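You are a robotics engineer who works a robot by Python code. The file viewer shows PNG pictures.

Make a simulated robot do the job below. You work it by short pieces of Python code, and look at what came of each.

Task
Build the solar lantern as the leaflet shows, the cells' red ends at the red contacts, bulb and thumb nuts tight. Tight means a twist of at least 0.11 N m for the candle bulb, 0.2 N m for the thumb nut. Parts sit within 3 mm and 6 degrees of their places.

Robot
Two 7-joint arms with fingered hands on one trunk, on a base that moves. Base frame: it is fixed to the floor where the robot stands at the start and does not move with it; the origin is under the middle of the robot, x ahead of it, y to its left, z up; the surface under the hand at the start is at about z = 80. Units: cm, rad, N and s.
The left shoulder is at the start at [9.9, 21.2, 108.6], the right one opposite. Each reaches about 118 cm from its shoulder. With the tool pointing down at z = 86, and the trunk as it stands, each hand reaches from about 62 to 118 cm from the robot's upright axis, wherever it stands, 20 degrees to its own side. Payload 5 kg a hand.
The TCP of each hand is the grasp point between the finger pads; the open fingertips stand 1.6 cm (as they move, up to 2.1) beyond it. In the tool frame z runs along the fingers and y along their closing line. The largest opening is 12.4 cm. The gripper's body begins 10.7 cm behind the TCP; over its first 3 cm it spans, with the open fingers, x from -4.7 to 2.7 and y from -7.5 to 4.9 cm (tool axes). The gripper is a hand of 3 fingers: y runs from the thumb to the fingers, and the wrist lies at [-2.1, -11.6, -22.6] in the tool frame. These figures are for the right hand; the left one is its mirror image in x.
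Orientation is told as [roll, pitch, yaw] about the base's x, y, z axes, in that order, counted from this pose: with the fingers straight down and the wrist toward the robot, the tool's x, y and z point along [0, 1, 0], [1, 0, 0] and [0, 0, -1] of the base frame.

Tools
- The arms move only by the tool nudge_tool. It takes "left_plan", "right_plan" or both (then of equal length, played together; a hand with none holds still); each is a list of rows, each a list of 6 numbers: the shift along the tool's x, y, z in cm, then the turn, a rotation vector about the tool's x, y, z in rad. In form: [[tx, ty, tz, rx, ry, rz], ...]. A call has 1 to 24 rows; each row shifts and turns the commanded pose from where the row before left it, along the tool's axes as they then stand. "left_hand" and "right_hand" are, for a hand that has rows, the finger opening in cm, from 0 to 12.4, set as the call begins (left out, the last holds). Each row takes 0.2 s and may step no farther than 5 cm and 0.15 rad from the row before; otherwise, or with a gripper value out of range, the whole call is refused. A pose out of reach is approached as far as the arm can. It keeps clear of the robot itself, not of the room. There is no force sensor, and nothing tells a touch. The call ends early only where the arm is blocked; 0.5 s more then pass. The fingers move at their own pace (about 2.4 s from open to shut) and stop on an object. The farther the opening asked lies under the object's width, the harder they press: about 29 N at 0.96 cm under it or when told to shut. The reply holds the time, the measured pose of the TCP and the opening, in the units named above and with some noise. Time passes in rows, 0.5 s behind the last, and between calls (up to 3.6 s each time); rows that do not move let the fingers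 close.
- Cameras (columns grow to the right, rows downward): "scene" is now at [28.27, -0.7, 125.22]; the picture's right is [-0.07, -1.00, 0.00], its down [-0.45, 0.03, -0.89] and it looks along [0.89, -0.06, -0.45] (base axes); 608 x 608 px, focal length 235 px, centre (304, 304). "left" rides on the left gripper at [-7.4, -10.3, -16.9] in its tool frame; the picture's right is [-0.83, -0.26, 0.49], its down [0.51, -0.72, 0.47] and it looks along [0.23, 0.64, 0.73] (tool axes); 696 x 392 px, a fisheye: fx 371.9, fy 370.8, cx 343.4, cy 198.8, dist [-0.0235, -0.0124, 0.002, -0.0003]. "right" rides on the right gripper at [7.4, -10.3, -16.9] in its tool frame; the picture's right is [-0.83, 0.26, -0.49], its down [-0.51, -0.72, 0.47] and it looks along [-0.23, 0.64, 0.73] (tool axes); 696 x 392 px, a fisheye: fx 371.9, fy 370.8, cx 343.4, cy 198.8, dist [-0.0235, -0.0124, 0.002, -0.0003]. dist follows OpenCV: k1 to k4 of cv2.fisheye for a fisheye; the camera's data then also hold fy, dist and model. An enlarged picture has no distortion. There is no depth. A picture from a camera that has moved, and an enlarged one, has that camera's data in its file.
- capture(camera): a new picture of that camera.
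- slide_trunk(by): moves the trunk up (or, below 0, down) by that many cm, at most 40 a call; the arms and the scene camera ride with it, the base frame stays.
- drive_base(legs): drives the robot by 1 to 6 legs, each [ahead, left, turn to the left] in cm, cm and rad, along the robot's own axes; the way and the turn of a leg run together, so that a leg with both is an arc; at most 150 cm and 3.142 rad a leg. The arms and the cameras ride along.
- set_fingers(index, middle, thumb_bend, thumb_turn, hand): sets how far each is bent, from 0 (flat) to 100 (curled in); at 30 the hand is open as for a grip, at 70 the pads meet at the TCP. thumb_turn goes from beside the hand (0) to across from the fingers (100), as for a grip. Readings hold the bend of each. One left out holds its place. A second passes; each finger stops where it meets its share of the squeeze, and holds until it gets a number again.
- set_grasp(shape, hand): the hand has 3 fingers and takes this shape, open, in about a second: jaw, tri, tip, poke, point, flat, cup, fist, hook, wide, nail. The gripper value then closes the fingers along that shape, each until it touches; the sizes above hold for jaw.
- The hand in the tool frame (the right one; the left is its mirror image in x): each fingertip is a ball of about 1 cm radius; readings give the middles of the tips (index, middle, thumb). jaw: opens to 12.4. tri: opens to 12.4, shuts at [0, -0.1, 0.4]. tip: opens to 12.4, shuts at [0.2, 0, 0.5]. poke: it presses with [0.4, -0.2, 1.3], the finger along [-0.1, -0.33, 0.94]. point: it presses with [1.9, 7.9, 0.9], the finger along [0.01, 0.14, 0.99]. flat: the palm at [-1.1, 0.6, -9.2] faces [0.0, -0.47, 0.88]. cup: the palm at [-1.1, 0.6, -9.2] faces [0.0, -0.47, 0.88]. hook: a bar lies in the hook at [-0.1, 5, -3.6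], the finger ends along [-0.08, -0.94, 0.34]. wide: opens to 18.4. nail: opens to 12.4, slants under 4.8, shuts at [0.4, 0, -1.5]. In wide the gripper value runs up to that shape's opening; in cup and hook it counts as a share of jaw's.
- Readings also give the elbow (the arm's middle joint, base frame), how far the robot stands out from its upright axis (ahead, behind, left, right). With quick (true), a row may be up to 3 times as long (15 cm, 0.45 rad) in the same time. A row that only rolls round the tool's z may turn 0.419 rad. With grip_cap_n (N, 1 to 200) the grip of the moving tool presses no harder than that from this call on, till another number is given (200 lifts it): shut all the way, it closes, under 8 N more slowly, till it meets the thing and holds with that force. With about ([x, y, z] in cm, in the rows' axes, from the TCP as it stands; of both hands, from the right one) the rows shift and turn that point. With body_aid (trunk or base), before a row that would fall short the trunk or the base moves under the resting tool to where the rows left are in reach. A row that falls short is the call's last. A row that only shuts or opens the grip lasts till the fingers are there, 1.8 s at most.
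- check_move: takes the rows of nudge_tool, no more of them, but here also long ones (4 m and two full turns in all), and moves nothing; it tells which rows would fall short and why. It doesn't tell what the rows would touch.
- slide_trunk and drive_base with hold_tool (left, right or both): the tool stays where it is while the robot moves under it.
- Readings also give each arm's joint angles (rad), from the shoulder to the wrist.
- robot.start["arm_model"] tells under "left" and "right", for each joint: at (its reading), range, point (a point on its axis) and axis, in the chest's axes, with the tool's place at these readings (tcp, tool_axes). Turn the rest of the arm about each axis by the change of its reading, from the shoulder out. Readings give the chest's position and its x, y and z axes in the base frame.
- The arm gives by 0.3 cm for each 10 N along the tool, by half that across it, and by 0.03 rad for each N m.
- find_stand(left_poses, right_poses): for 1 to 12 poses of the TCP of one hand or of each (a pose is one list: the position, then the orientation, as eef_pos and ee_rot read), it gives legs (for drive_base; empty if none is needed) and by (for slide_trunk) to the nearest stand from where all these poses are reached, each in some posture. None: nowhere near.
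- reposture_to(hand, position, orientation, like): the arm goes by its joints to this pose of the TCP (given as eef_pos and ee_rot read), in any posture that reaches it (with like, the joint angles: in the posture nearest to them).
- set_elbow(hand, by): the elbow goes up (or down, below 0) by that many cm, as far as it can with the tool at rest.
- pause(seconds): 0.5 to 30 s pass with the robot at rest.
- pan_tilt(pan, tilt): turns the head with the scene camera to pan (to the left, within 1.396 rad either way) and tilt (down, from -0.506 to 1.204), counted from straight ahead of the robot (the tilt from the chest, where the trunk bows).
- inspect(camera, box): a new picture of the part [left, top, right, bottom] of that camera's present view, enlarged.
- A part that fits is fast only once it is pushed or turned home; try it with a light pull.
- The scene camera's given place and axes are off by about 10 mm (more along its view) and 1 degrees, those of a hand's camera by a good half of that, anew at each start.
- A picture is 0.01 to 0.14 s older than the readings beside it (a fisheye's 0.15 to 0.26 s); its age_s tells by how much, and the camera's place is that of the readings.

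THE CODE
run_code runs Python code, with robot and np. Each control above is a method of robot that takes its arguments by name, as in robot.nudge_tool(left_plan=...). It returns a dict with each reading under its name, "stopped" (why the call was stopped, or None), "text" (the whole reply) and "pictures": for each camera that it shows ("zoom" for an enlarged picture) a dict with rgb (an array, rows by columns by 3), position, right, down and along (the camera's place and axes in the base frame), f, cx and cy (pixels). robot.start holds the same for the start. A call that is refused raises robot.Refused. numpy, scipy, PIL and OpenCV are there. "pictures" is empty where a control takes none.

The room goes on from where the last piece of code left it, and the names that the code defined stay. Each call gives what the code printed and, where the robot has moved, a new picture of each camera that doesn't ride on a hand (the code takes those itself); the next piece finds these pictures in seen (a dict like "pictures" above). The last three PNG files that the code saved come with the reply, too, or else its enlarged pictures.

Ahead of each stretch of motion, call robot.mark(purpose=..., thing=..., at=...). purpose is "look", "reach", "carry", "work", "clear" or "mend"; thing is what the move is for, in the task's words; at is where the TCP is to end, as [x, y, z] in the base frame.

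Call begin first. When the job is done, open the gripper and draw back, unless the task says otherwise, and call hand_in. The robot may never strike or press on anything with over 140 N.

Request:
begin()

```text
The code runs in /workdir/runs/start0.
time_s: 0.0
left_eef_pos: [58.02, 27.48, 106.43]
left_ee_rot: [-0.001, 0.001, 0.0]
left_width: 12.38
left_shape: jaw
left_bend: [30.0, 30.0, 30.0, 97.0]
left_fingertips: [[-0.95, 7.09, 0.38], [1.59, 7.13, 0.56], [-0.04, -7.21, 0.18]]
left_joint angles: [1.724, 0.983, -0.396, 2.337, 1.251, -2.011, 0.941]
left_elbow: [35.95, 60.16, 98.73]
right_eef_pos: [65.72, -40.01, 110.12]
right_ee_rot: [0.0, -0.001, -0.001]
right_width: 12.35
right_shape: jaw
right_bend: [30.0, 30.0, 30.0, 97.0]
right_fingertips: [[0.94, 7.16, 0.38], [-1.63, 7.19, 0.45], [-0.08, -7.17, 0.18]]
right_joint angles: [0.571, 2.08, 0.295, 2.035, 1.74, -0.991, 0.668]
right_elbow: [14.9, -62.35, 132.8]
trunk travel left (down, up): [-27.5, 28.8]
robot x, y, heading: [-0.17, -0.19, -0.003]
stands out: [75.3, 29.7, 69.8, 72.0]
chest position: [8.34, -0.04, 109.87]
chest axes: [[0.8074, 0.0, -0.59], [0.0, 1.0, 0.0], [0.59, 0.0, 0.8074]]
head pan, tilt: [-0.066, 0.468]
at 0 s; pictures: scene
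```

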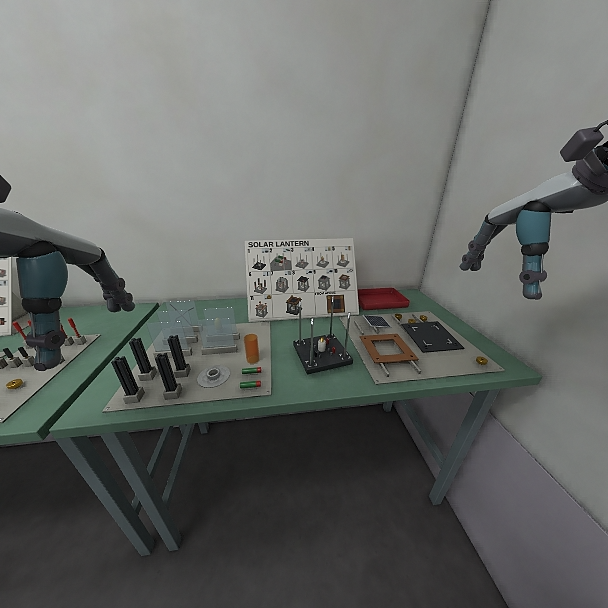

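```python
from PIL import Image
import os
def save(p,name,scale=1):
    im=Image.fromarray(p['rgb'])
    if scale!=1: im=im.resize((int(im.width*scale),int(im.height*scale)),Image.LANCZOS)
    im.save(name); return name
r=robot.inspect(camera='scene',box=[240,230,365,325])
print(r['text'])
z=r['pictures']['zoom']; print({k:(v if k!='rgb' else v.shape) for k,v in z.items()})
save(z,'leaf.png')
print(robot.start.keys())
print(robot.start['arm_model'])
```

```text
4.86 times; it has an f, cx and cy of its own
{'position': array([ 28.27,  -0.7 , 125.22]), 'right': array([-0.0667, -0.9978,  0.    ]), 'down': array([-0.45  ,  0.0301, -0.8925]), 'along': array([ 0.8905, -0.0595, -0.451 ]), 'f': 1144.9, 'cx': 311.3, 'cy': 432.9, 'age_s': 0.052, 'rgb': (608, 608, 3)}
dict_keys(['stopped', 'text', 'time_s', 'left_eef_pos', 'left_ee_rot', 'left_width', 'left_shape', 'left_bend', 'left_fingertips', 'left_joint angles', 'left_elbow', 'right_eef_pos', 'right_ee_rot', 'right_width', 'right_shape', 'right_bend', 'right_fingertips', 'right_joint angles', 'right_elbow', 'trunk travel left (down, up)', 'robot x, y, heading', 'stands out', 'chest position', 'chest axes', 'head pan, tilt', 'pictures', 'arm_model'])
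{'left': {'at': [1.72369, 0.98349, -0.39636, 2.33752, 1.25105, -2.0101, 0.94143], 'range': [[-1.15192, 2.96706], [-0.40143, 2.56563], [-2.56563, 2.56563], [0.03491, 2.51327], [-2.86234, 2.86234], [-2.00713, 2.00713], [-3.00197, 3.00197]], 'point': [[2.0, 12.79, 0.0], [2.0, 21.17, 0.0], [9.86, 33.12, 1.21], [28.84, 60.23, 7.49], [27.13, 51.51, 19.05], [19.55, 29.54, 38.06], [24.81, 29.54, 36.47]], 'axis': [[0.0, -1.0, 0.0], [-0.1523, 0.0, 0.9883], [-0.5477, -0.8324, -0.0844], [0.8177, -0.5112, -0.2647], [0.2524, 0.7316, -0.6333], [-0.2341, -0.5889, -0.7736], [-0.9571, -0.0002, 0.2898]], 'slides': [False, False, False, False, False, False, False], 'tcp': [42.2, 27.41, 26.69], 'tool_axes': [[-0.0003, 1.0, -0.0003], [0.8074, 0.0004, 0.59], [0.59, 0.0, -0.8074]]}, 'right': {'at': [0.5709, 2.08096, 0.29566, 2.0347, 1.74044, -0.99047, 0.66776], 'range': [[-1.15192, 2.96706], [-0.40143, 2.56563], [-2.56563, 2.56563], [0.03491, 2.51327], [-2.86234, 2.86234], [-2.00713, 2.00713], [-3.00197, 3.00197]], 'point': [[2.0, -12.8, 0.0], [2.0, -21.17, 0.0], [-1.79, -33.7, 5.9], [-8.23, -62.41, 22.28], [2.1, -57.67, 31.41], [23.57, -42.12, 45.52], [28.83, -42.12, 43.93]], 'axis': [[0.0, -1.0, 0.0], [-0.8414, 0.0, -0.5404], [-0.2639, -0.8727, 0.4109], [-0.6963, 0.4671, 0.5449], [0.715, 0.5178, 0.4698], [0.1793, -0.7853, 0.5926], [0.9571, 0.0, -0.2896]], 'slides': [False, False, False, False, False, False, False], 'tcp': [46.22, -39.98, 34.15], 'tool_axes': [[0.0001, 1.0, 0.0002], [0.8073, -0.0002, 0.5901], [0.5901, 0.0001, -0.8073]]}}
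at 0 s; pictures: leaf.png
```

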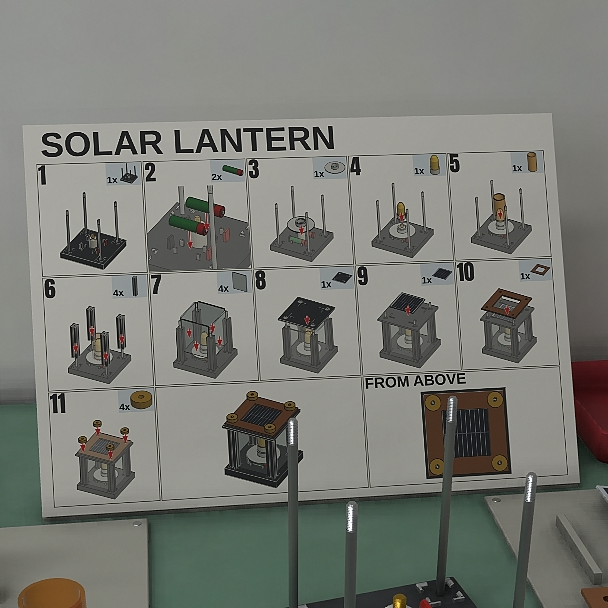

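```python
def zoom(box,name,cam='scene',scale=1):
    r=robot.inspect(camera=cam,box=box); z=r['pictures']['zoom']; save(z,name,scale); return z
z=zoom([245,255,305,315],'a.png',scale=1.7)
z=zoom([295,250,355,310],'b.png',scale=1.7)
z=zoom([275,280,350,325],'c.png',scale=1.7)
```

```text
at 0 s; pictures: a.png, b.png, c.png
```

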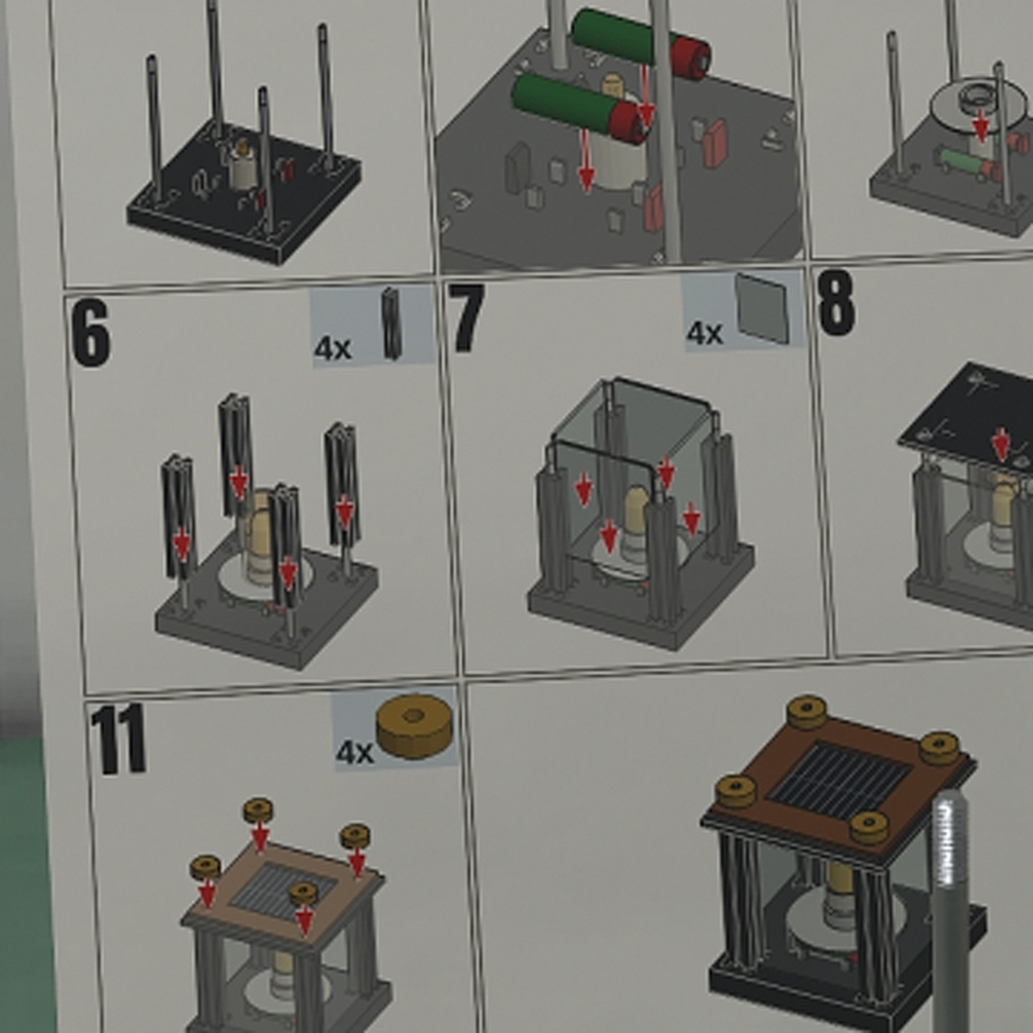

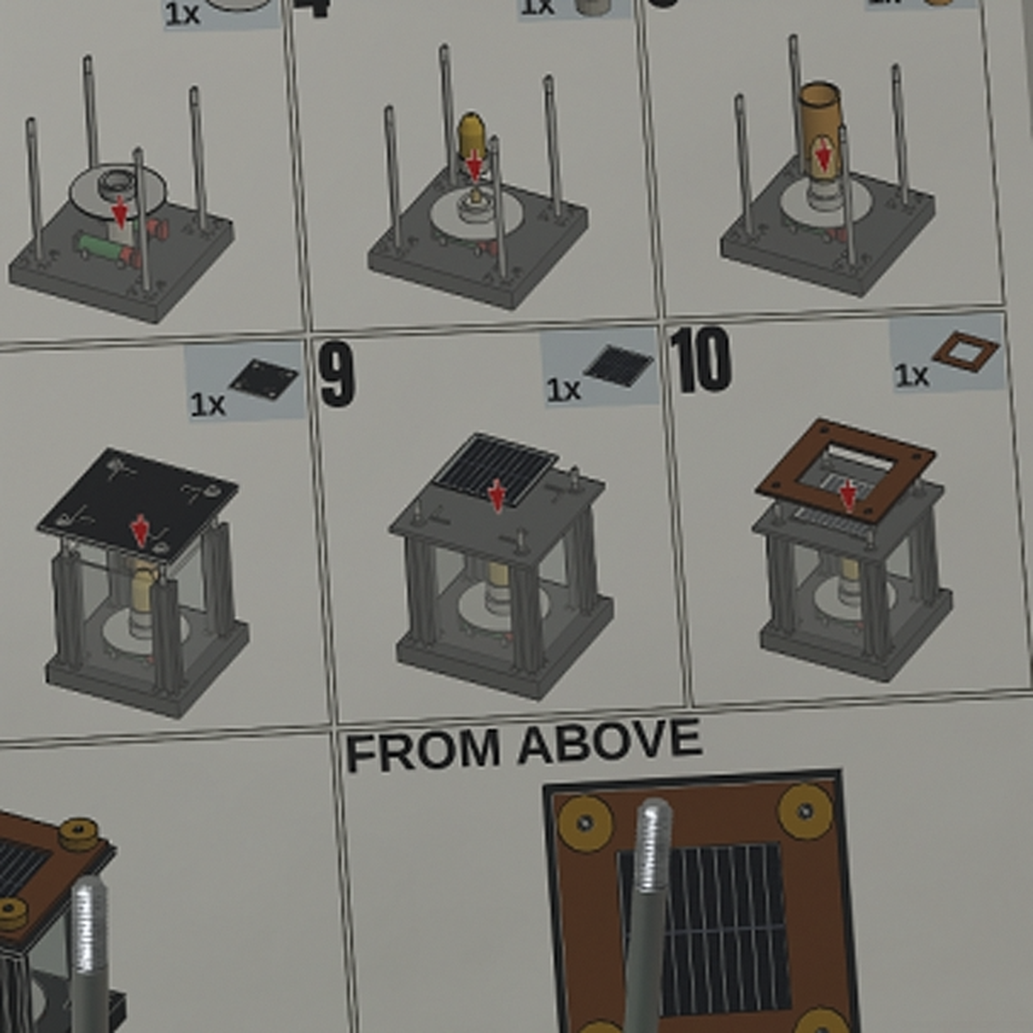

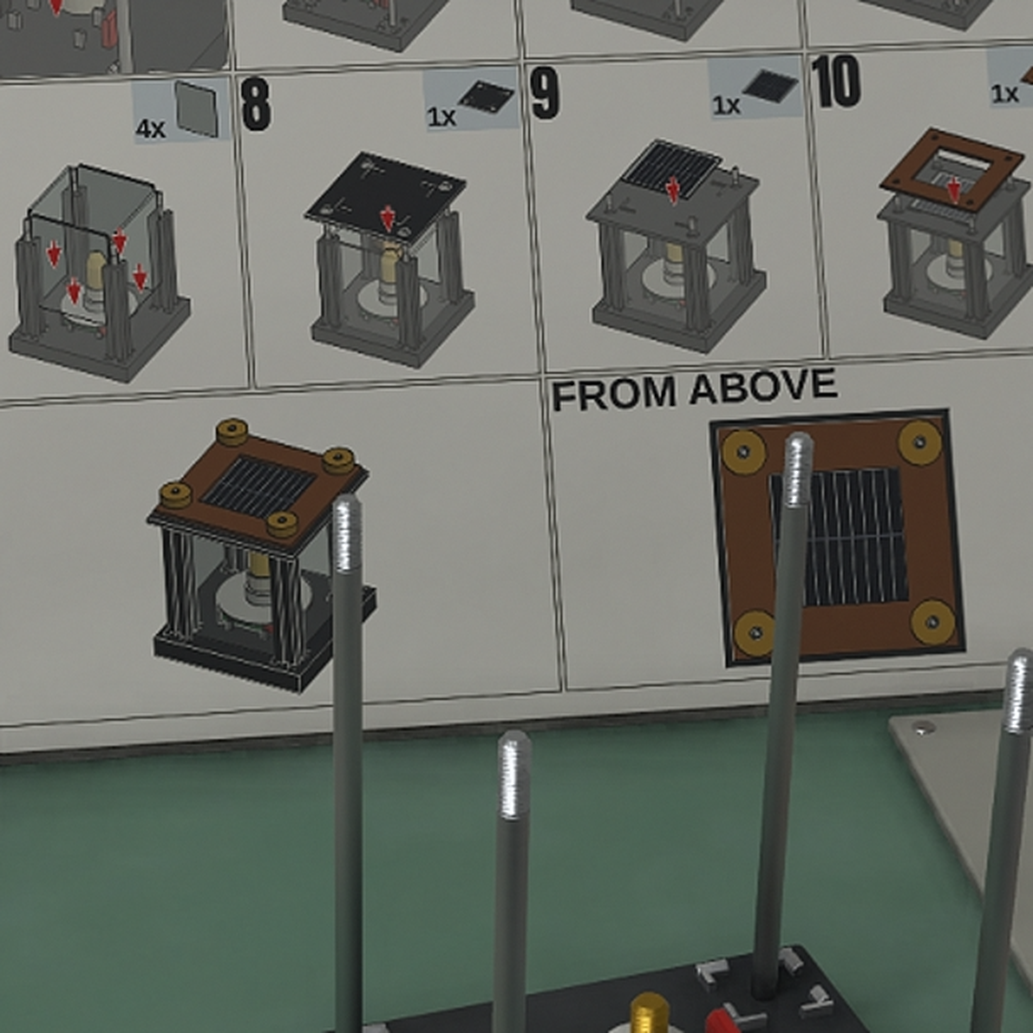

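```python
z1=zoom([280,295,380,395],'a.png',scale=1.7)
z2=zoom([345,295,510,395],'b.png',scale=1.7)
z3=zoom([100,285,280,420],'c.png',scale=1.7)
```

```text
at 0 s; pictures: a.png, b.png, c.png
```

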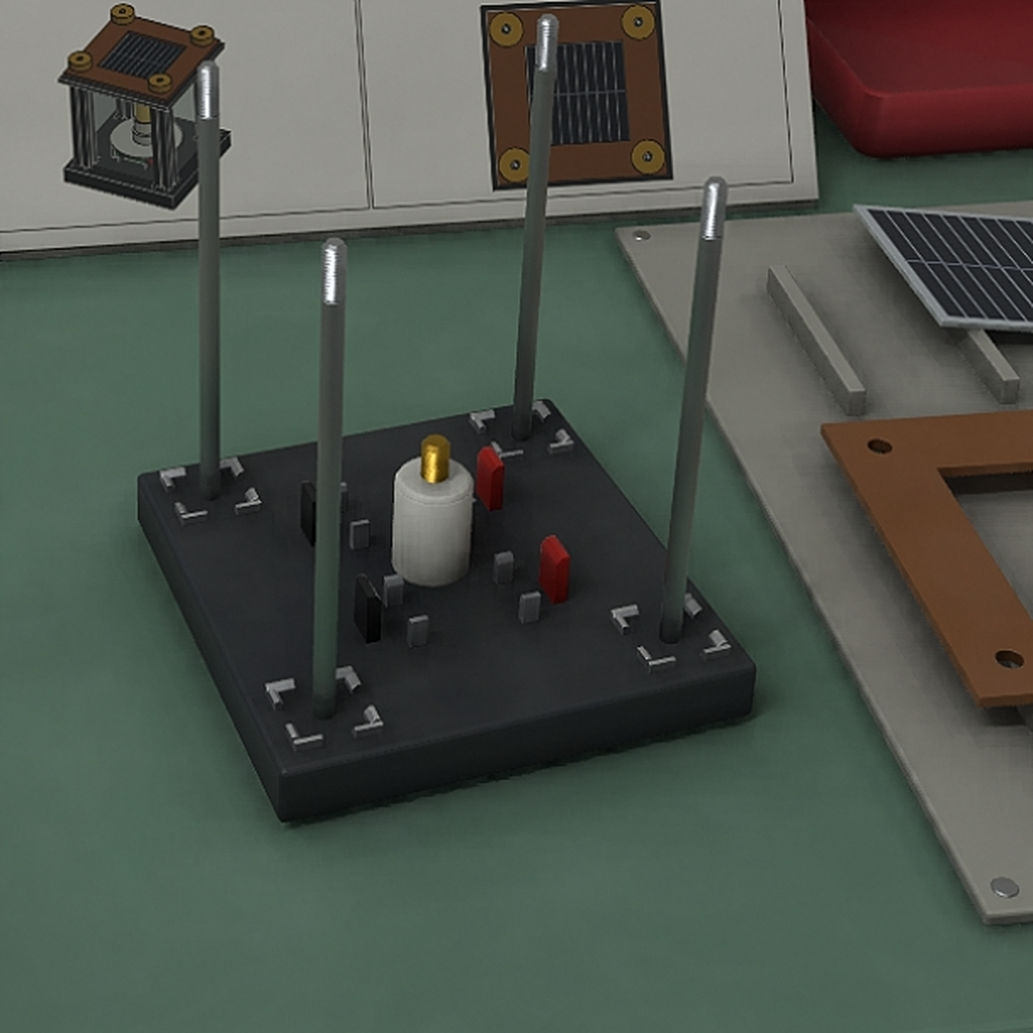

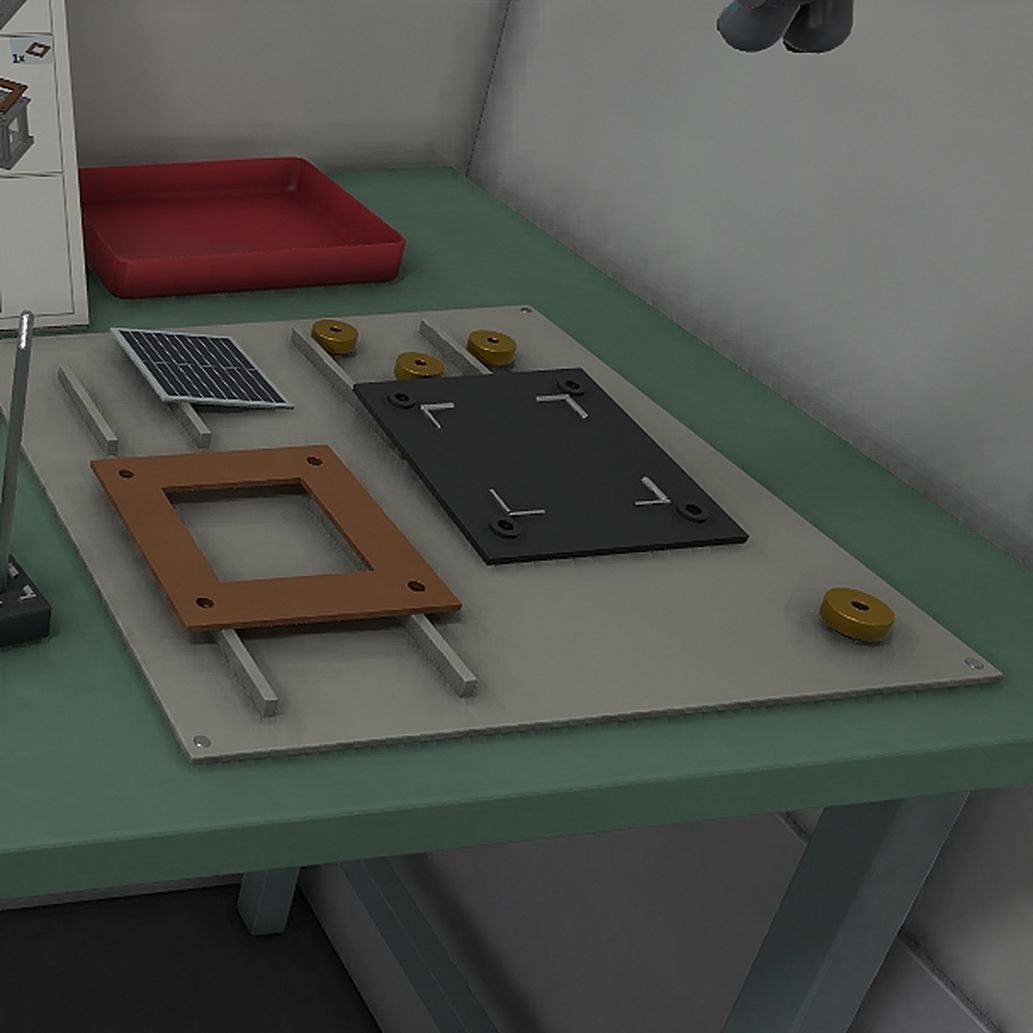

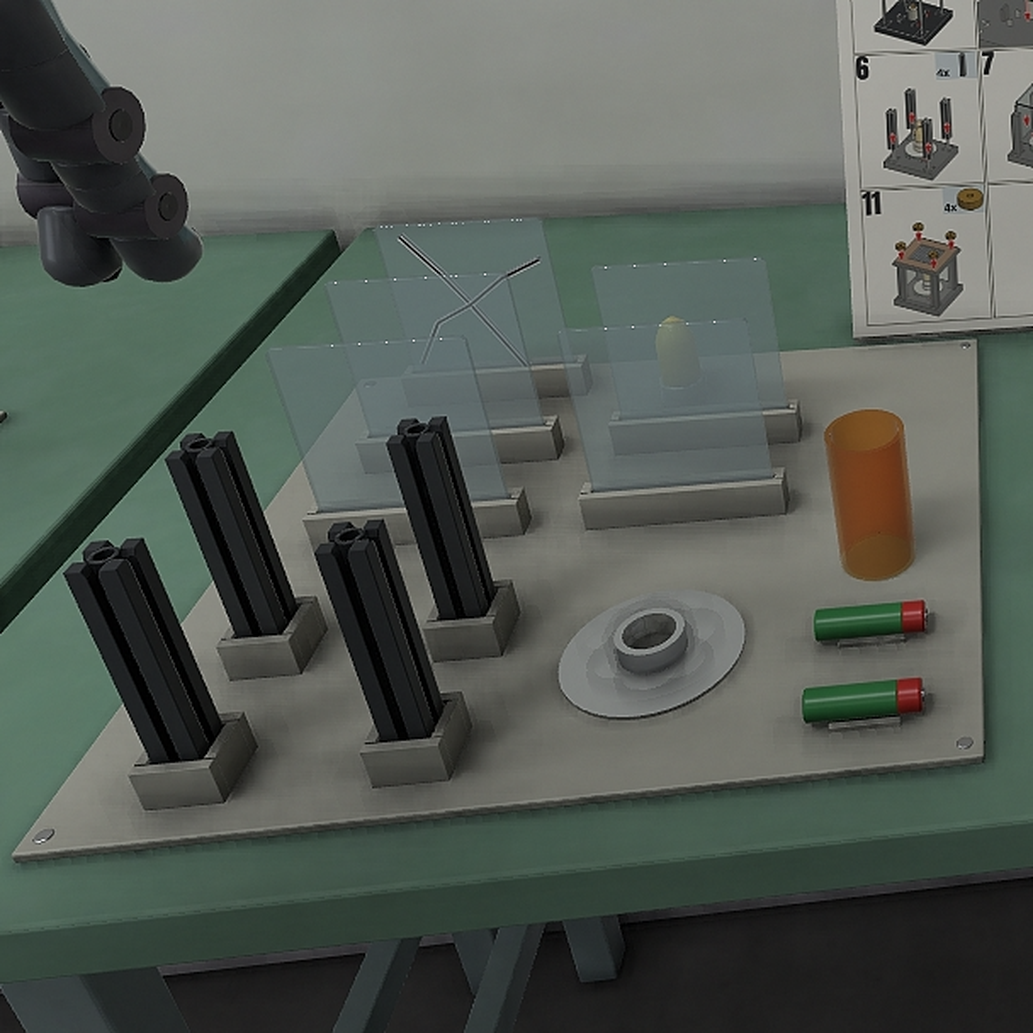

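```python
z1=zoom([150,290,250,370],'a.png',scale=1.7)
z2=zoom([185,325,275,405],'b.png',scale=1.7)
z3=zoom([100,325,200,415],'c.png',scale=1.7)
```

```text
at 0 s; pictures: a.png, b.png, c.png
```

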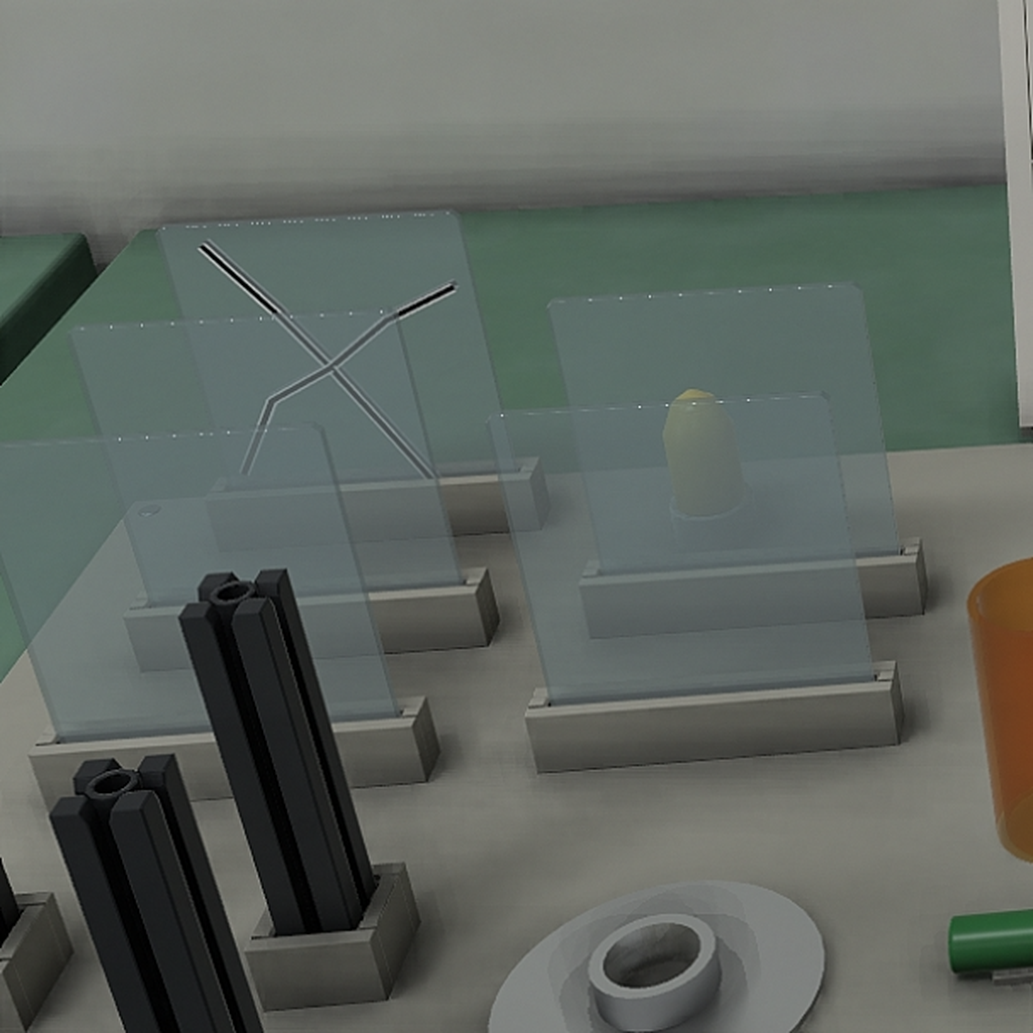

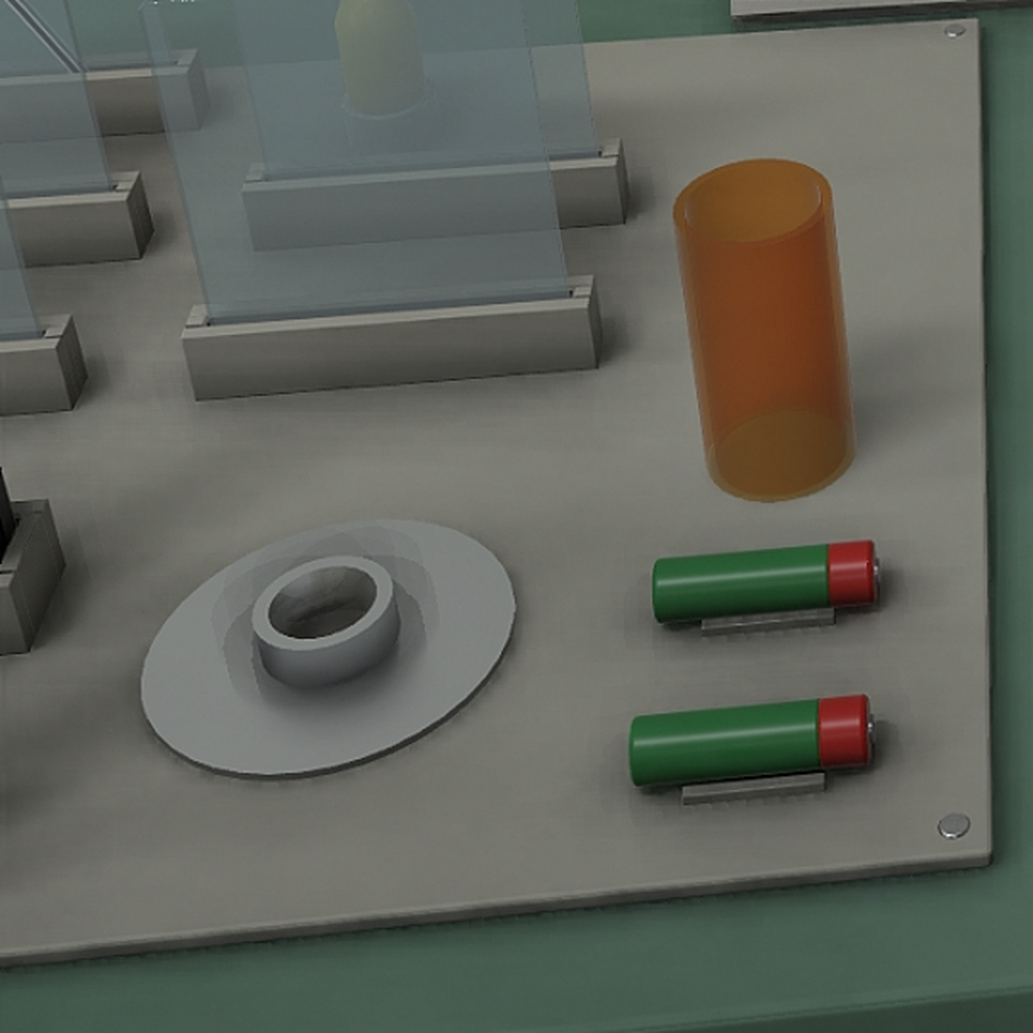

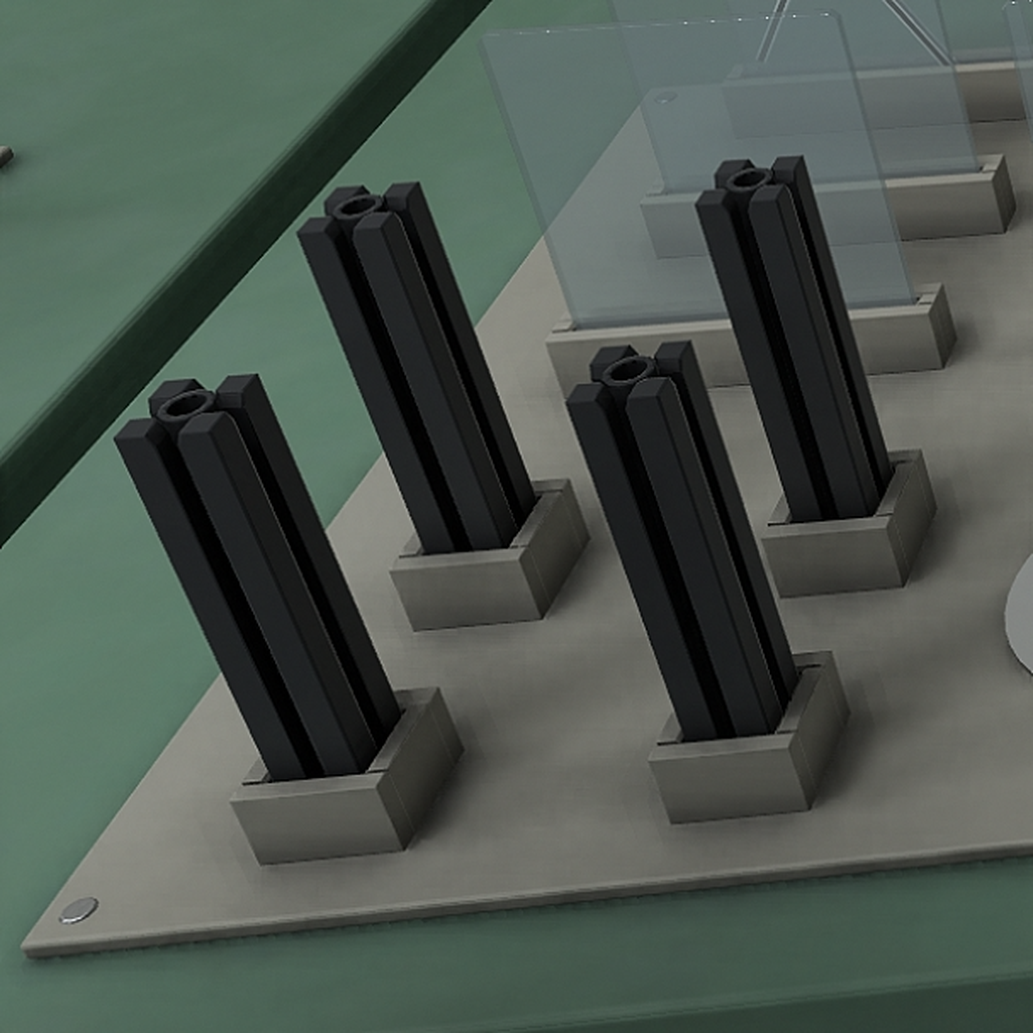

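```python
L0=robot.capture(camera='left'); print(L0['text']); save(L0['pictures']['left'],'a.png',1.5)
R0=robot.capture(camera='right'); save(R0['pictures']['right'],'b.png',1.5)
print({k:v for k,v in L0['pictures']['left'].items() if k!='rgb'})
z=zoom([265,235,365,290],'c.png',scale=2)
```

```text
taken
{'position': array([ 47.7 ,  20.02, 123.42]), 'right': array([-0.2632, -0.8299, -0.4919]), 'down': array([-0.7217,  0.5077, -0.4705]), 'along': array([ 0.6402,  0.2311, -0.7326]), 'f': 371.9, 'cx': 343.4, 'cy': 198.8, 'fy': 370.8, 'dist': array([-0.0235, -0.0124,  0.002 , -0.0003]), 'model': 'fisheye', 'age_s': 0.156}
at 0 s; pictures: a.png, b.png, c.png
```

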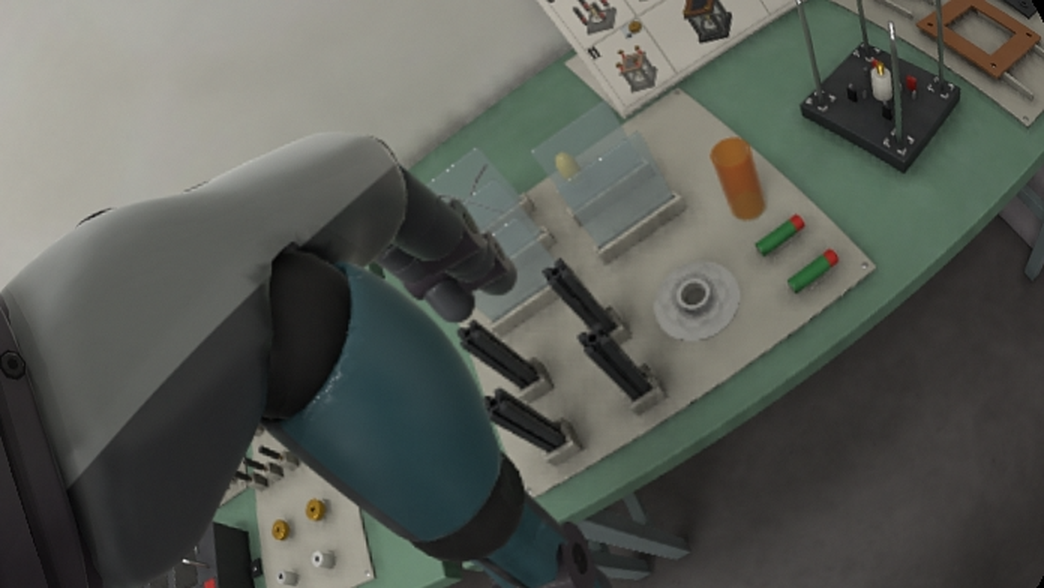

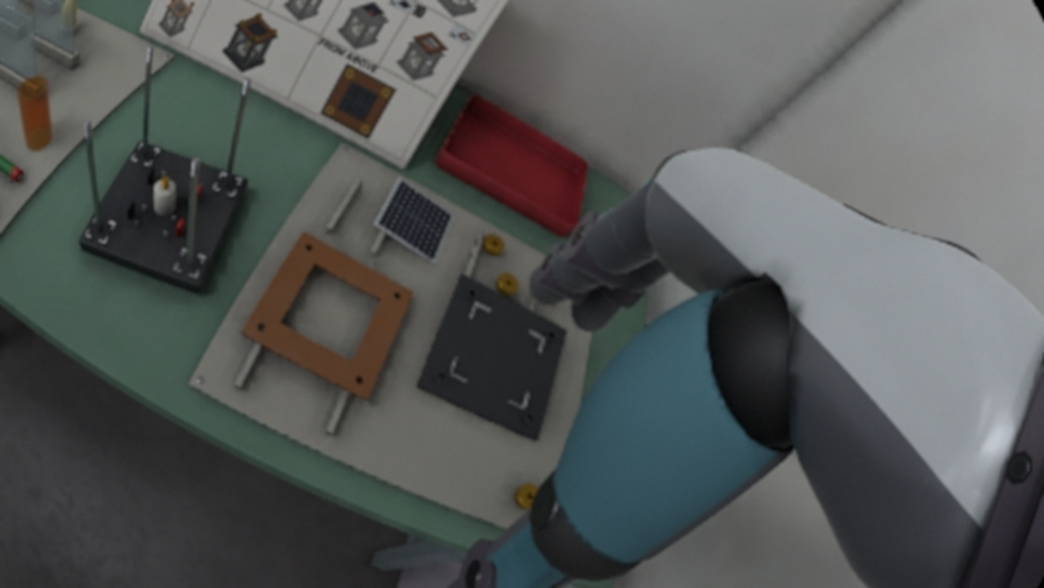

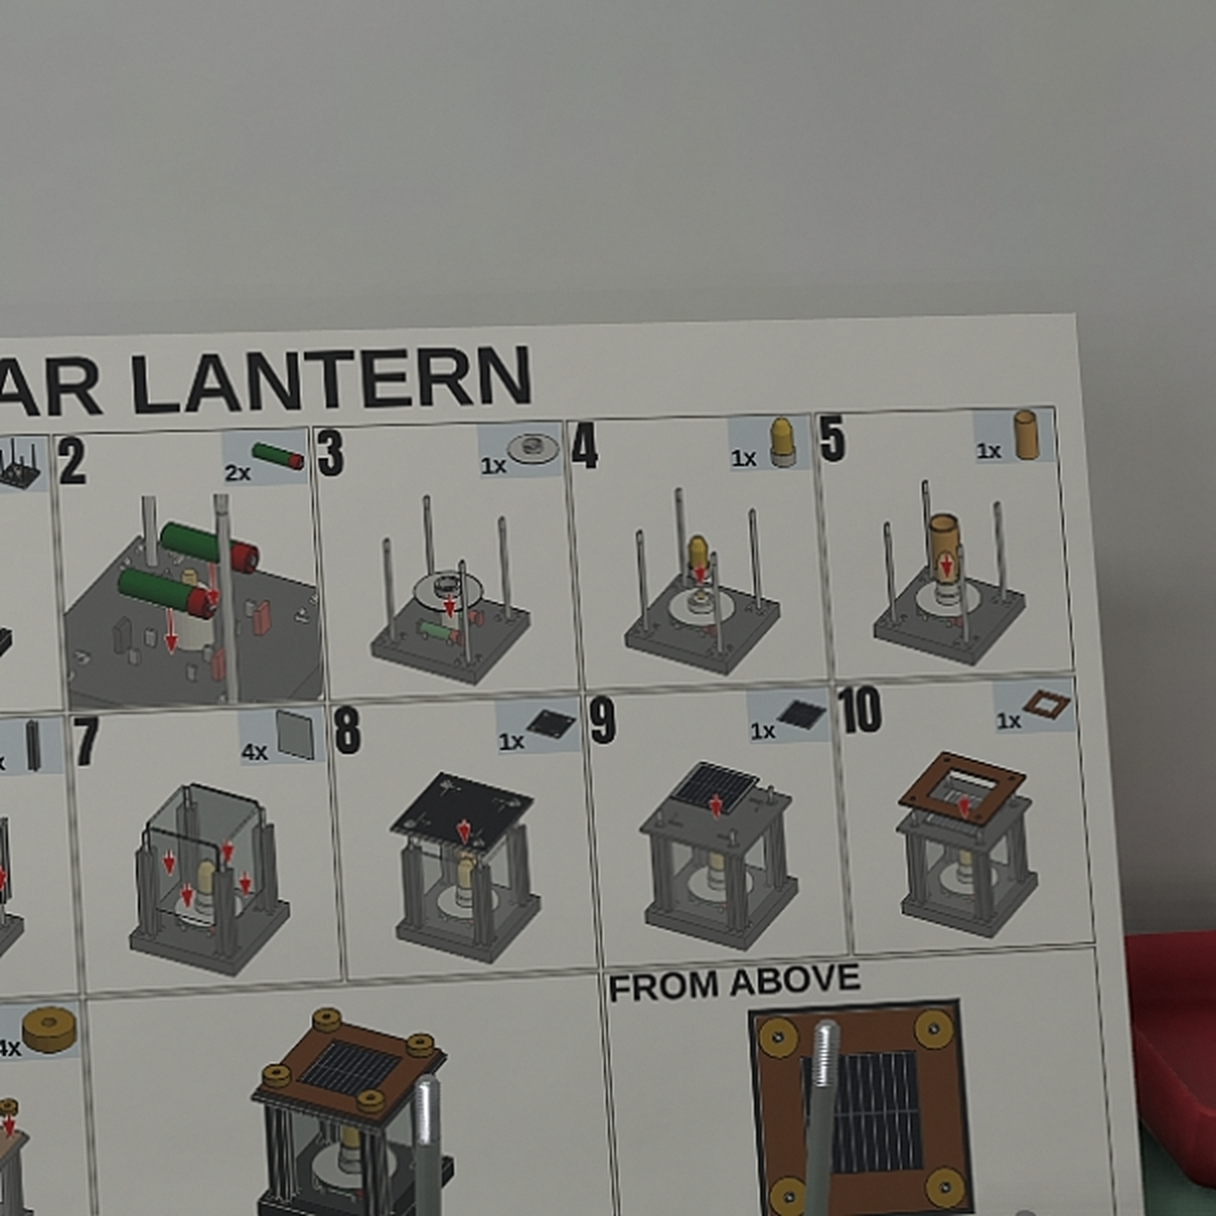

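```python
import cv2, pickle
from scipy.spatial.transform import Rotation as Ro
from scipy.optimize import least_squares
np.set_printoptions(precision=3,suppress=True,linewidth=160)
for i in range(4):
    r=robot.capture(camera='left'); p=r['pictures']['left']; print(p['position'],np.round(p['along'],4).tolist(),list(r.keys()))
r=robot.inspect(camera='left',box=[520,0,660,130]); p=r['pictures']['zoom']; print(r['text']); print({k:(v if k!='rgb' else v.shape) for k,v in p.items()})
save(p,'a.png',1.5)
r=robot.inspect(camera='right',box=[40,20,200,200]); p=r['pictures']['zoom']; print(r['text']); print({k:(v if k!='rgb' else v.shape) for k,v in p.items()})
save(p,'b.png',1.5)
import inspect as _i
print([m for m in dir(robot) if not m.startswith('_')])
```

```text
[ 47.7   20.02 123.42] [0.6402, 0.2311, -0.7326] ['stopped', 'text', 'taken', 'pictures']
[ 47.7   20.02 123.42] [0.6402, 0.2311, -0.7326] ['stopped', 'text', 'taken', 'pictures']
[ 47.7   20.02 123.42] [0.6402, 0.2311, -0.7326] ['stopped', 'text', 'taken', 'pictures']
[ 47.7   20.02 123.42] [0.6402, 0.2311, -0.7326] ['stopped', 'text', 'taken', 'pictures']
2.00 times; it has an f, cx and cy of its own
{'position': array([ 47.7 ,  20.02, 123.42]), 'right': array([-0.263, -0.83 , -0.492]), 'down': array([-0.722,  0.508, -0.47 ]), 'along': array([ 0.64 ,  0.231, -0.733]), 'f': 742.5, 'cx': -390.0, 'cy': 765.8, 'age_s': 0.156, 'rgb': (696, 696, 3)}
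2.14 times; it has an f, cx and cy of its own
{'position': array([ 55.43, -32.58, 126.97]), 'right': array([ 0.261, -0.831,  0.492]), 'down': array([-0.722, -0.506, -0.472]), 'along': array([ 0.641, -0.232, -0.732]), 'f': 796.0, 'cx': 1020.2, 'cy': 647.6, 'age_s': 0.217, 'rgb': (696, 696, 3)}
['Refused', 'start']
at 0 s; pictures: a.png, b.png
```

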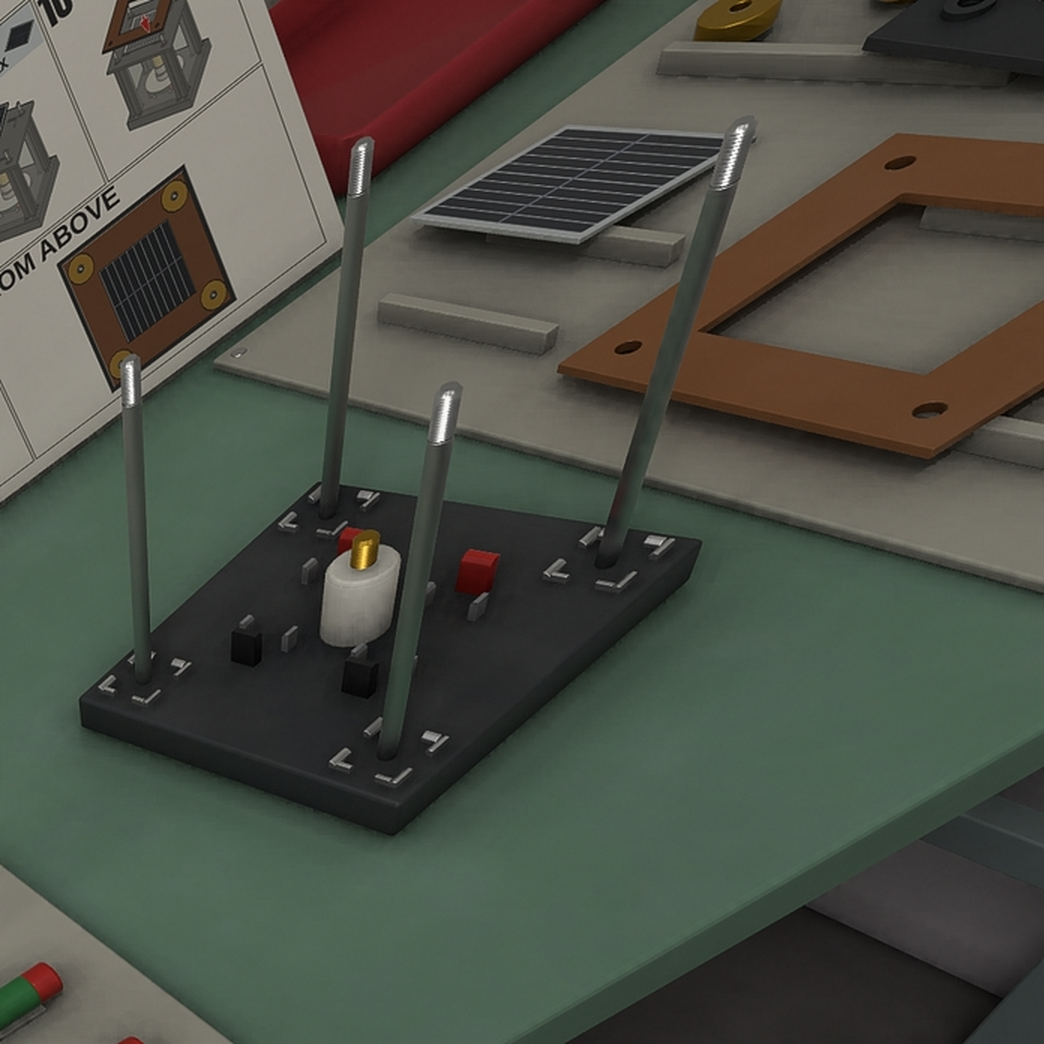

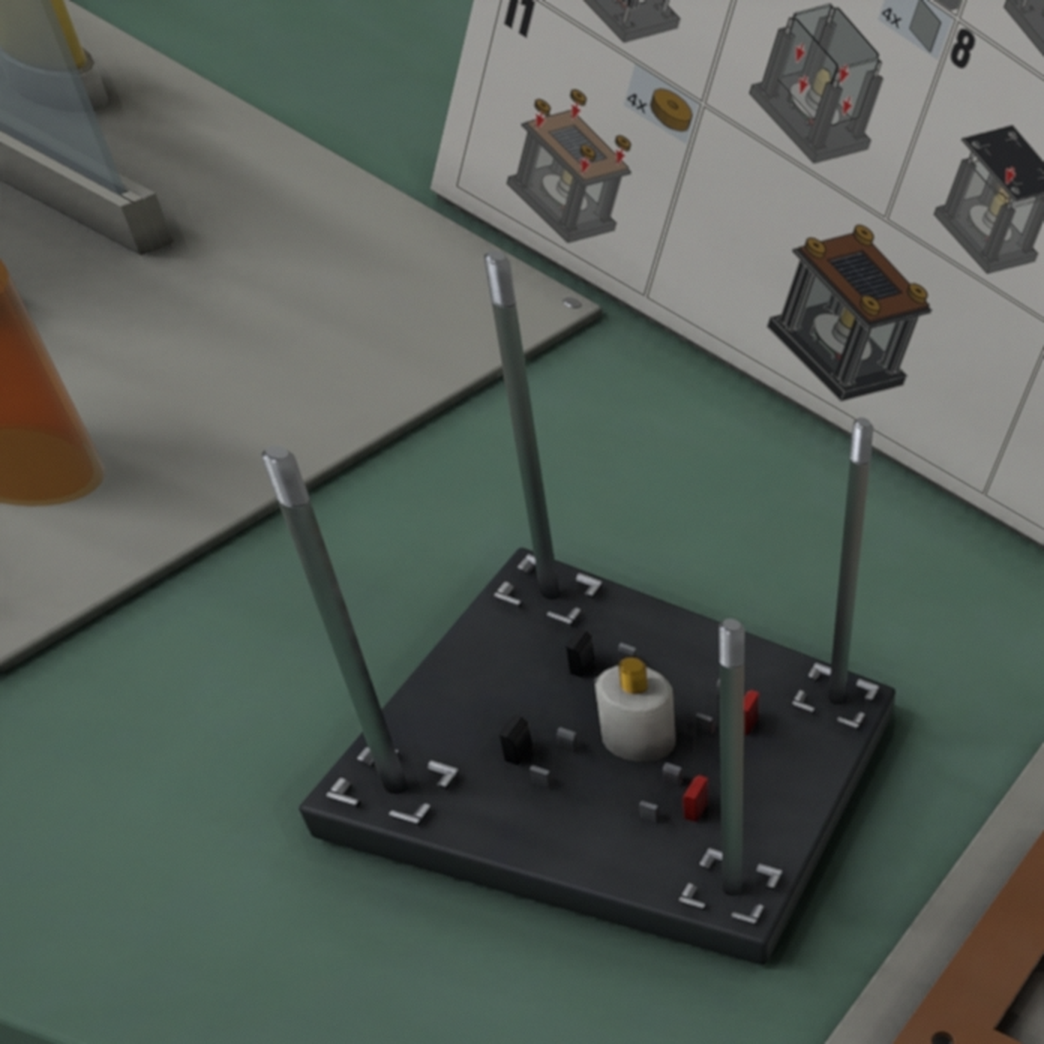

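```python
from PIL import ImageDraw
PICS={}; OBS={}
ST=dict(robot.start)
def upd(r):
    for k,v in r.items():
        if k not in('pictures','text'): ST[k]=v
    return r
def orth(R):
    u,s,vt=np.linalg.svd(R); return u@vt
def store(p,cam,pid):
    d=dict(p); d['cam']=cam; d['R']=orth(np.array([p['right'],p['down'],p['along']]).T); d['pos']=np.array(p['position'],float)
    d['st']={k:v for k,v in ST.items() if k!='arm_model'}
    PICS[pid]=d; return d
CAL={c:np.zeros(6) for c in('scene','left','right')}
def campose(d,cal=None):
    c=(cal or CAL)[d['cam']]
    pos=d['pos']+d['R']@c[:3]; R=d['R']@Ro.from_rotvec(c[3:]).as_matrix()
    return pos,R
def proj(d,X,cal=None):
    if isinstance(d,str): d=PICS[d]
    pos,R=campose(d,cal); X=np.array(X,float); P=(X-pos)@R
    if d.get('model')=='fisheye':
        rr=np.hypot(P[...,0],P[...,1]); th=np.arctan2(rr,P[...,2]); k=d['dist']
        td=th*(1+k[0]*th**2+k[1]*th**4+k[2]*th**6+k[3]*th**8)
        return np.stack([d['cx']+d['f']*td*P[...,0]/rr,d['cy']+d['fy']*td*P[...,1]/rr],-1)
    return np.stack([d['cx']+d['f']*P[...,0]/P[...,2],d['cy']+d['f']*P[...,1]/P[...,2]],-1)
def ray(d,uv,cal=None):
    if isinstance(d,str): d=PICS[d]
    pos,R=campose(d,cal)
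    if d.get('model')=='fisheye':
        x=(uv[0]-d['cx'])/d['f']; y=(uv[1]-d['cy'])/d['fy']; td=np.hypot(x,y); th=td; k=d['dist']
        for _ in range(20): th=td/(1+k[0]*th**2+k[1]*th**4+k[2]*th**6+k[3]*th**8)
        v=np.array([np.sin(th)*x/td,np.sin(th)*y/td,np.cos(th)])
    else:
        v=np.array([(uv[0]-d['cx'])/d['f'],(uv[1]-d['cy'])/d['f'],1]); v/=np.linalg.norm(v)
    return pos,R@v
def onz(d,uv,z,s=1):
    o,v=ray(d,np.array(uv,float)/s); return o+v*(z-o[2])/v[2]
def shot(cam,pid,box=None):
    if box is None: p=robot.capture(camera=cam)['pictures'][cam]
    else: p=robot.inspect(camera=cam,box=[int(round(b)) for b in box])['pictures']['zoom']
    return store(p,cam,pid)
def show(pid,name,s=1.5,pts=None,lines=None,gain=1.0,crop=None):
    d=PICS[pid]; a=d['rgb']
    if gain!=1: a=(255*(a/255.)**(1/gain)).astype(np.uint8)
    im=Image.fromarray(a); off=np.zeros(2)
    if crop is not None: im=im.crop(crop); off=np.array(crop[:2],float)
    im=im.resize((int(round(im.width*s)),int(round(im.height*s))),Image.BICUBIC)
    dr=ImageDraw.Draw(im)
    if lines is not None:
        for L in lines:
            q=(proj(d,np.array(L))-off)*s-0.5; dr.line([tuple(x) for x in q],fill=(0,255,255),width=1)
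    if pts is not None:
        for k,X in (pts.items() if isinstance(pts,dict) else enumerate(pts)):
            u,v=(proj(d,X)-off)*s-0.5
            dr.line([u-5,v,u+5,v],fill=(255,0,255)); dr.line([u,v-5,u,v+5],fill=(255,0,255))
            if isinstance(pts,dict): dr.text((u+6,v+4),k,fill=(255,255,0))
    im.save(name)
def obs(pid,s,**kw):
    for k,uv in kw.items(): OBS[(pid,k)]=np.array(uv,float)/s
shot('scene','s0b',[280,295,380,395]); shot('left','l0b',[520,0,660,130]); shot('right','r0b',[40,20,200,200])
shot('scene','s0r',[345,295,510,395]); shot('scene','s0l',[100,285,280,420])
obs('s0b',1033/608,tNL=(334,240),tNR=(715,178),tFL=(207,62),tFR=(547,16),cNL=(280,772),cNR=(755,660),cFL=(139,475),cFR=(549,399),stud=(435,441),rvR_FL=(641,235),rvR_NL=(1004,887),fhFL=(880,446),fhNL=(1009,659))
obs('l0b',1.5,tNL=(451,385),tNR=(744,119),tFL=(130,357),tFR=(364,140),cNL=(399,806),cNR=(702,541),cFL=(81,698),cFR=(319,482),stud=(368,537),rvR_FL=(239,353),fhFL=(628,347),fhNL=(930,410),fhFR=(900,162))
obs('r0b',1.5,tNL=(277,456),tNR=(732,625),tFL=(496,258),tFR=(862,423),cNL=(301,808),cNR=(768,943),cFL=(523,548),cFR=(895,689),stud=(632,666),rvL_FR=(571,302))
obs('s0r',1033/608,fhFL=(126,473),fhNL=(205,603),fhFR=(315,461),fhNR=(416,586),rvR_NL=(202,741),rvR_NR=(974,663),rvR_FR=(526,310))
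obs('s0l',1033/608,rvL_FR=(966,345),rvL_NR=(964,742),rvL_NL=(44,835))
def tri(name,cal=None,pids=None):
    A=np.zeros((3,3));b=np.zeros(3);rs=[]
    for (pid,k),uv in OBS.items():
        if k==name and (pids is None or pid in pids):
            o,v=ray(pid,uv,cal); M=np.eye(3)-np.outer(v,v); A+=M;b+=M@o; rs.append((o,M))
    X=np.linalg.lstsq(A,b,rcond=None)[0]
    return X,[round(float(np.linalg.norm(M@(X-o))),2) for o,M in rs]
for k in 'tNL tNR tFL tFR cNL cNR cFL cFR stud rvR_FL fhFL fhNL rvL_FR'.split(): print(k,*tri(k))
shot('left','l0f',[240,110,380,250]); shot('right','r0f',[320,110,460,250])
show('l0f','a.png'); show('r0f','b.png')
```

```text
tNL [75.344 -6.816 96.861] [1.18, 0.54, 0.79]
tNR [ 77.85  -16.341  96.866] [1.26, 0.59, 0.82]
tFL [84.982 -4.403 96.751] [1.14, 0.57, 0.69]
tFR [ 87.418 -13.94   96.757] [1.21, 0.6, 0.73]
cNL [73.239 -5.663 82.982] [1.36, 0.71, 0.83]
cNR [ 76.551 -18.477  83.04 ] [1.46, 0.72, 0.89]
cFL [86.075 -2.501 82.808] [1.3, 0.74, 0.72]
cFR [ 89.327 -15.255  82.823] [1.35, 0.7, 0.77]
stud [ 81.276 -10.43   87.037] [1.32, 0.68, 0.78]
rvR_FL [ 97.16  -18.353  84.453] [0.14, 0.14]
fhFL [ 83.055 -22.015  85.838] [0.02, 0.05, 0.04]
fhNL [ 73.886 -22.468  85.924] [0.01, 0.0, 0.01]
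rvL_FR [101.347   6.976  80.446] [0.68, 0.68]
at 0 s; pictures: a.png, b.png
```

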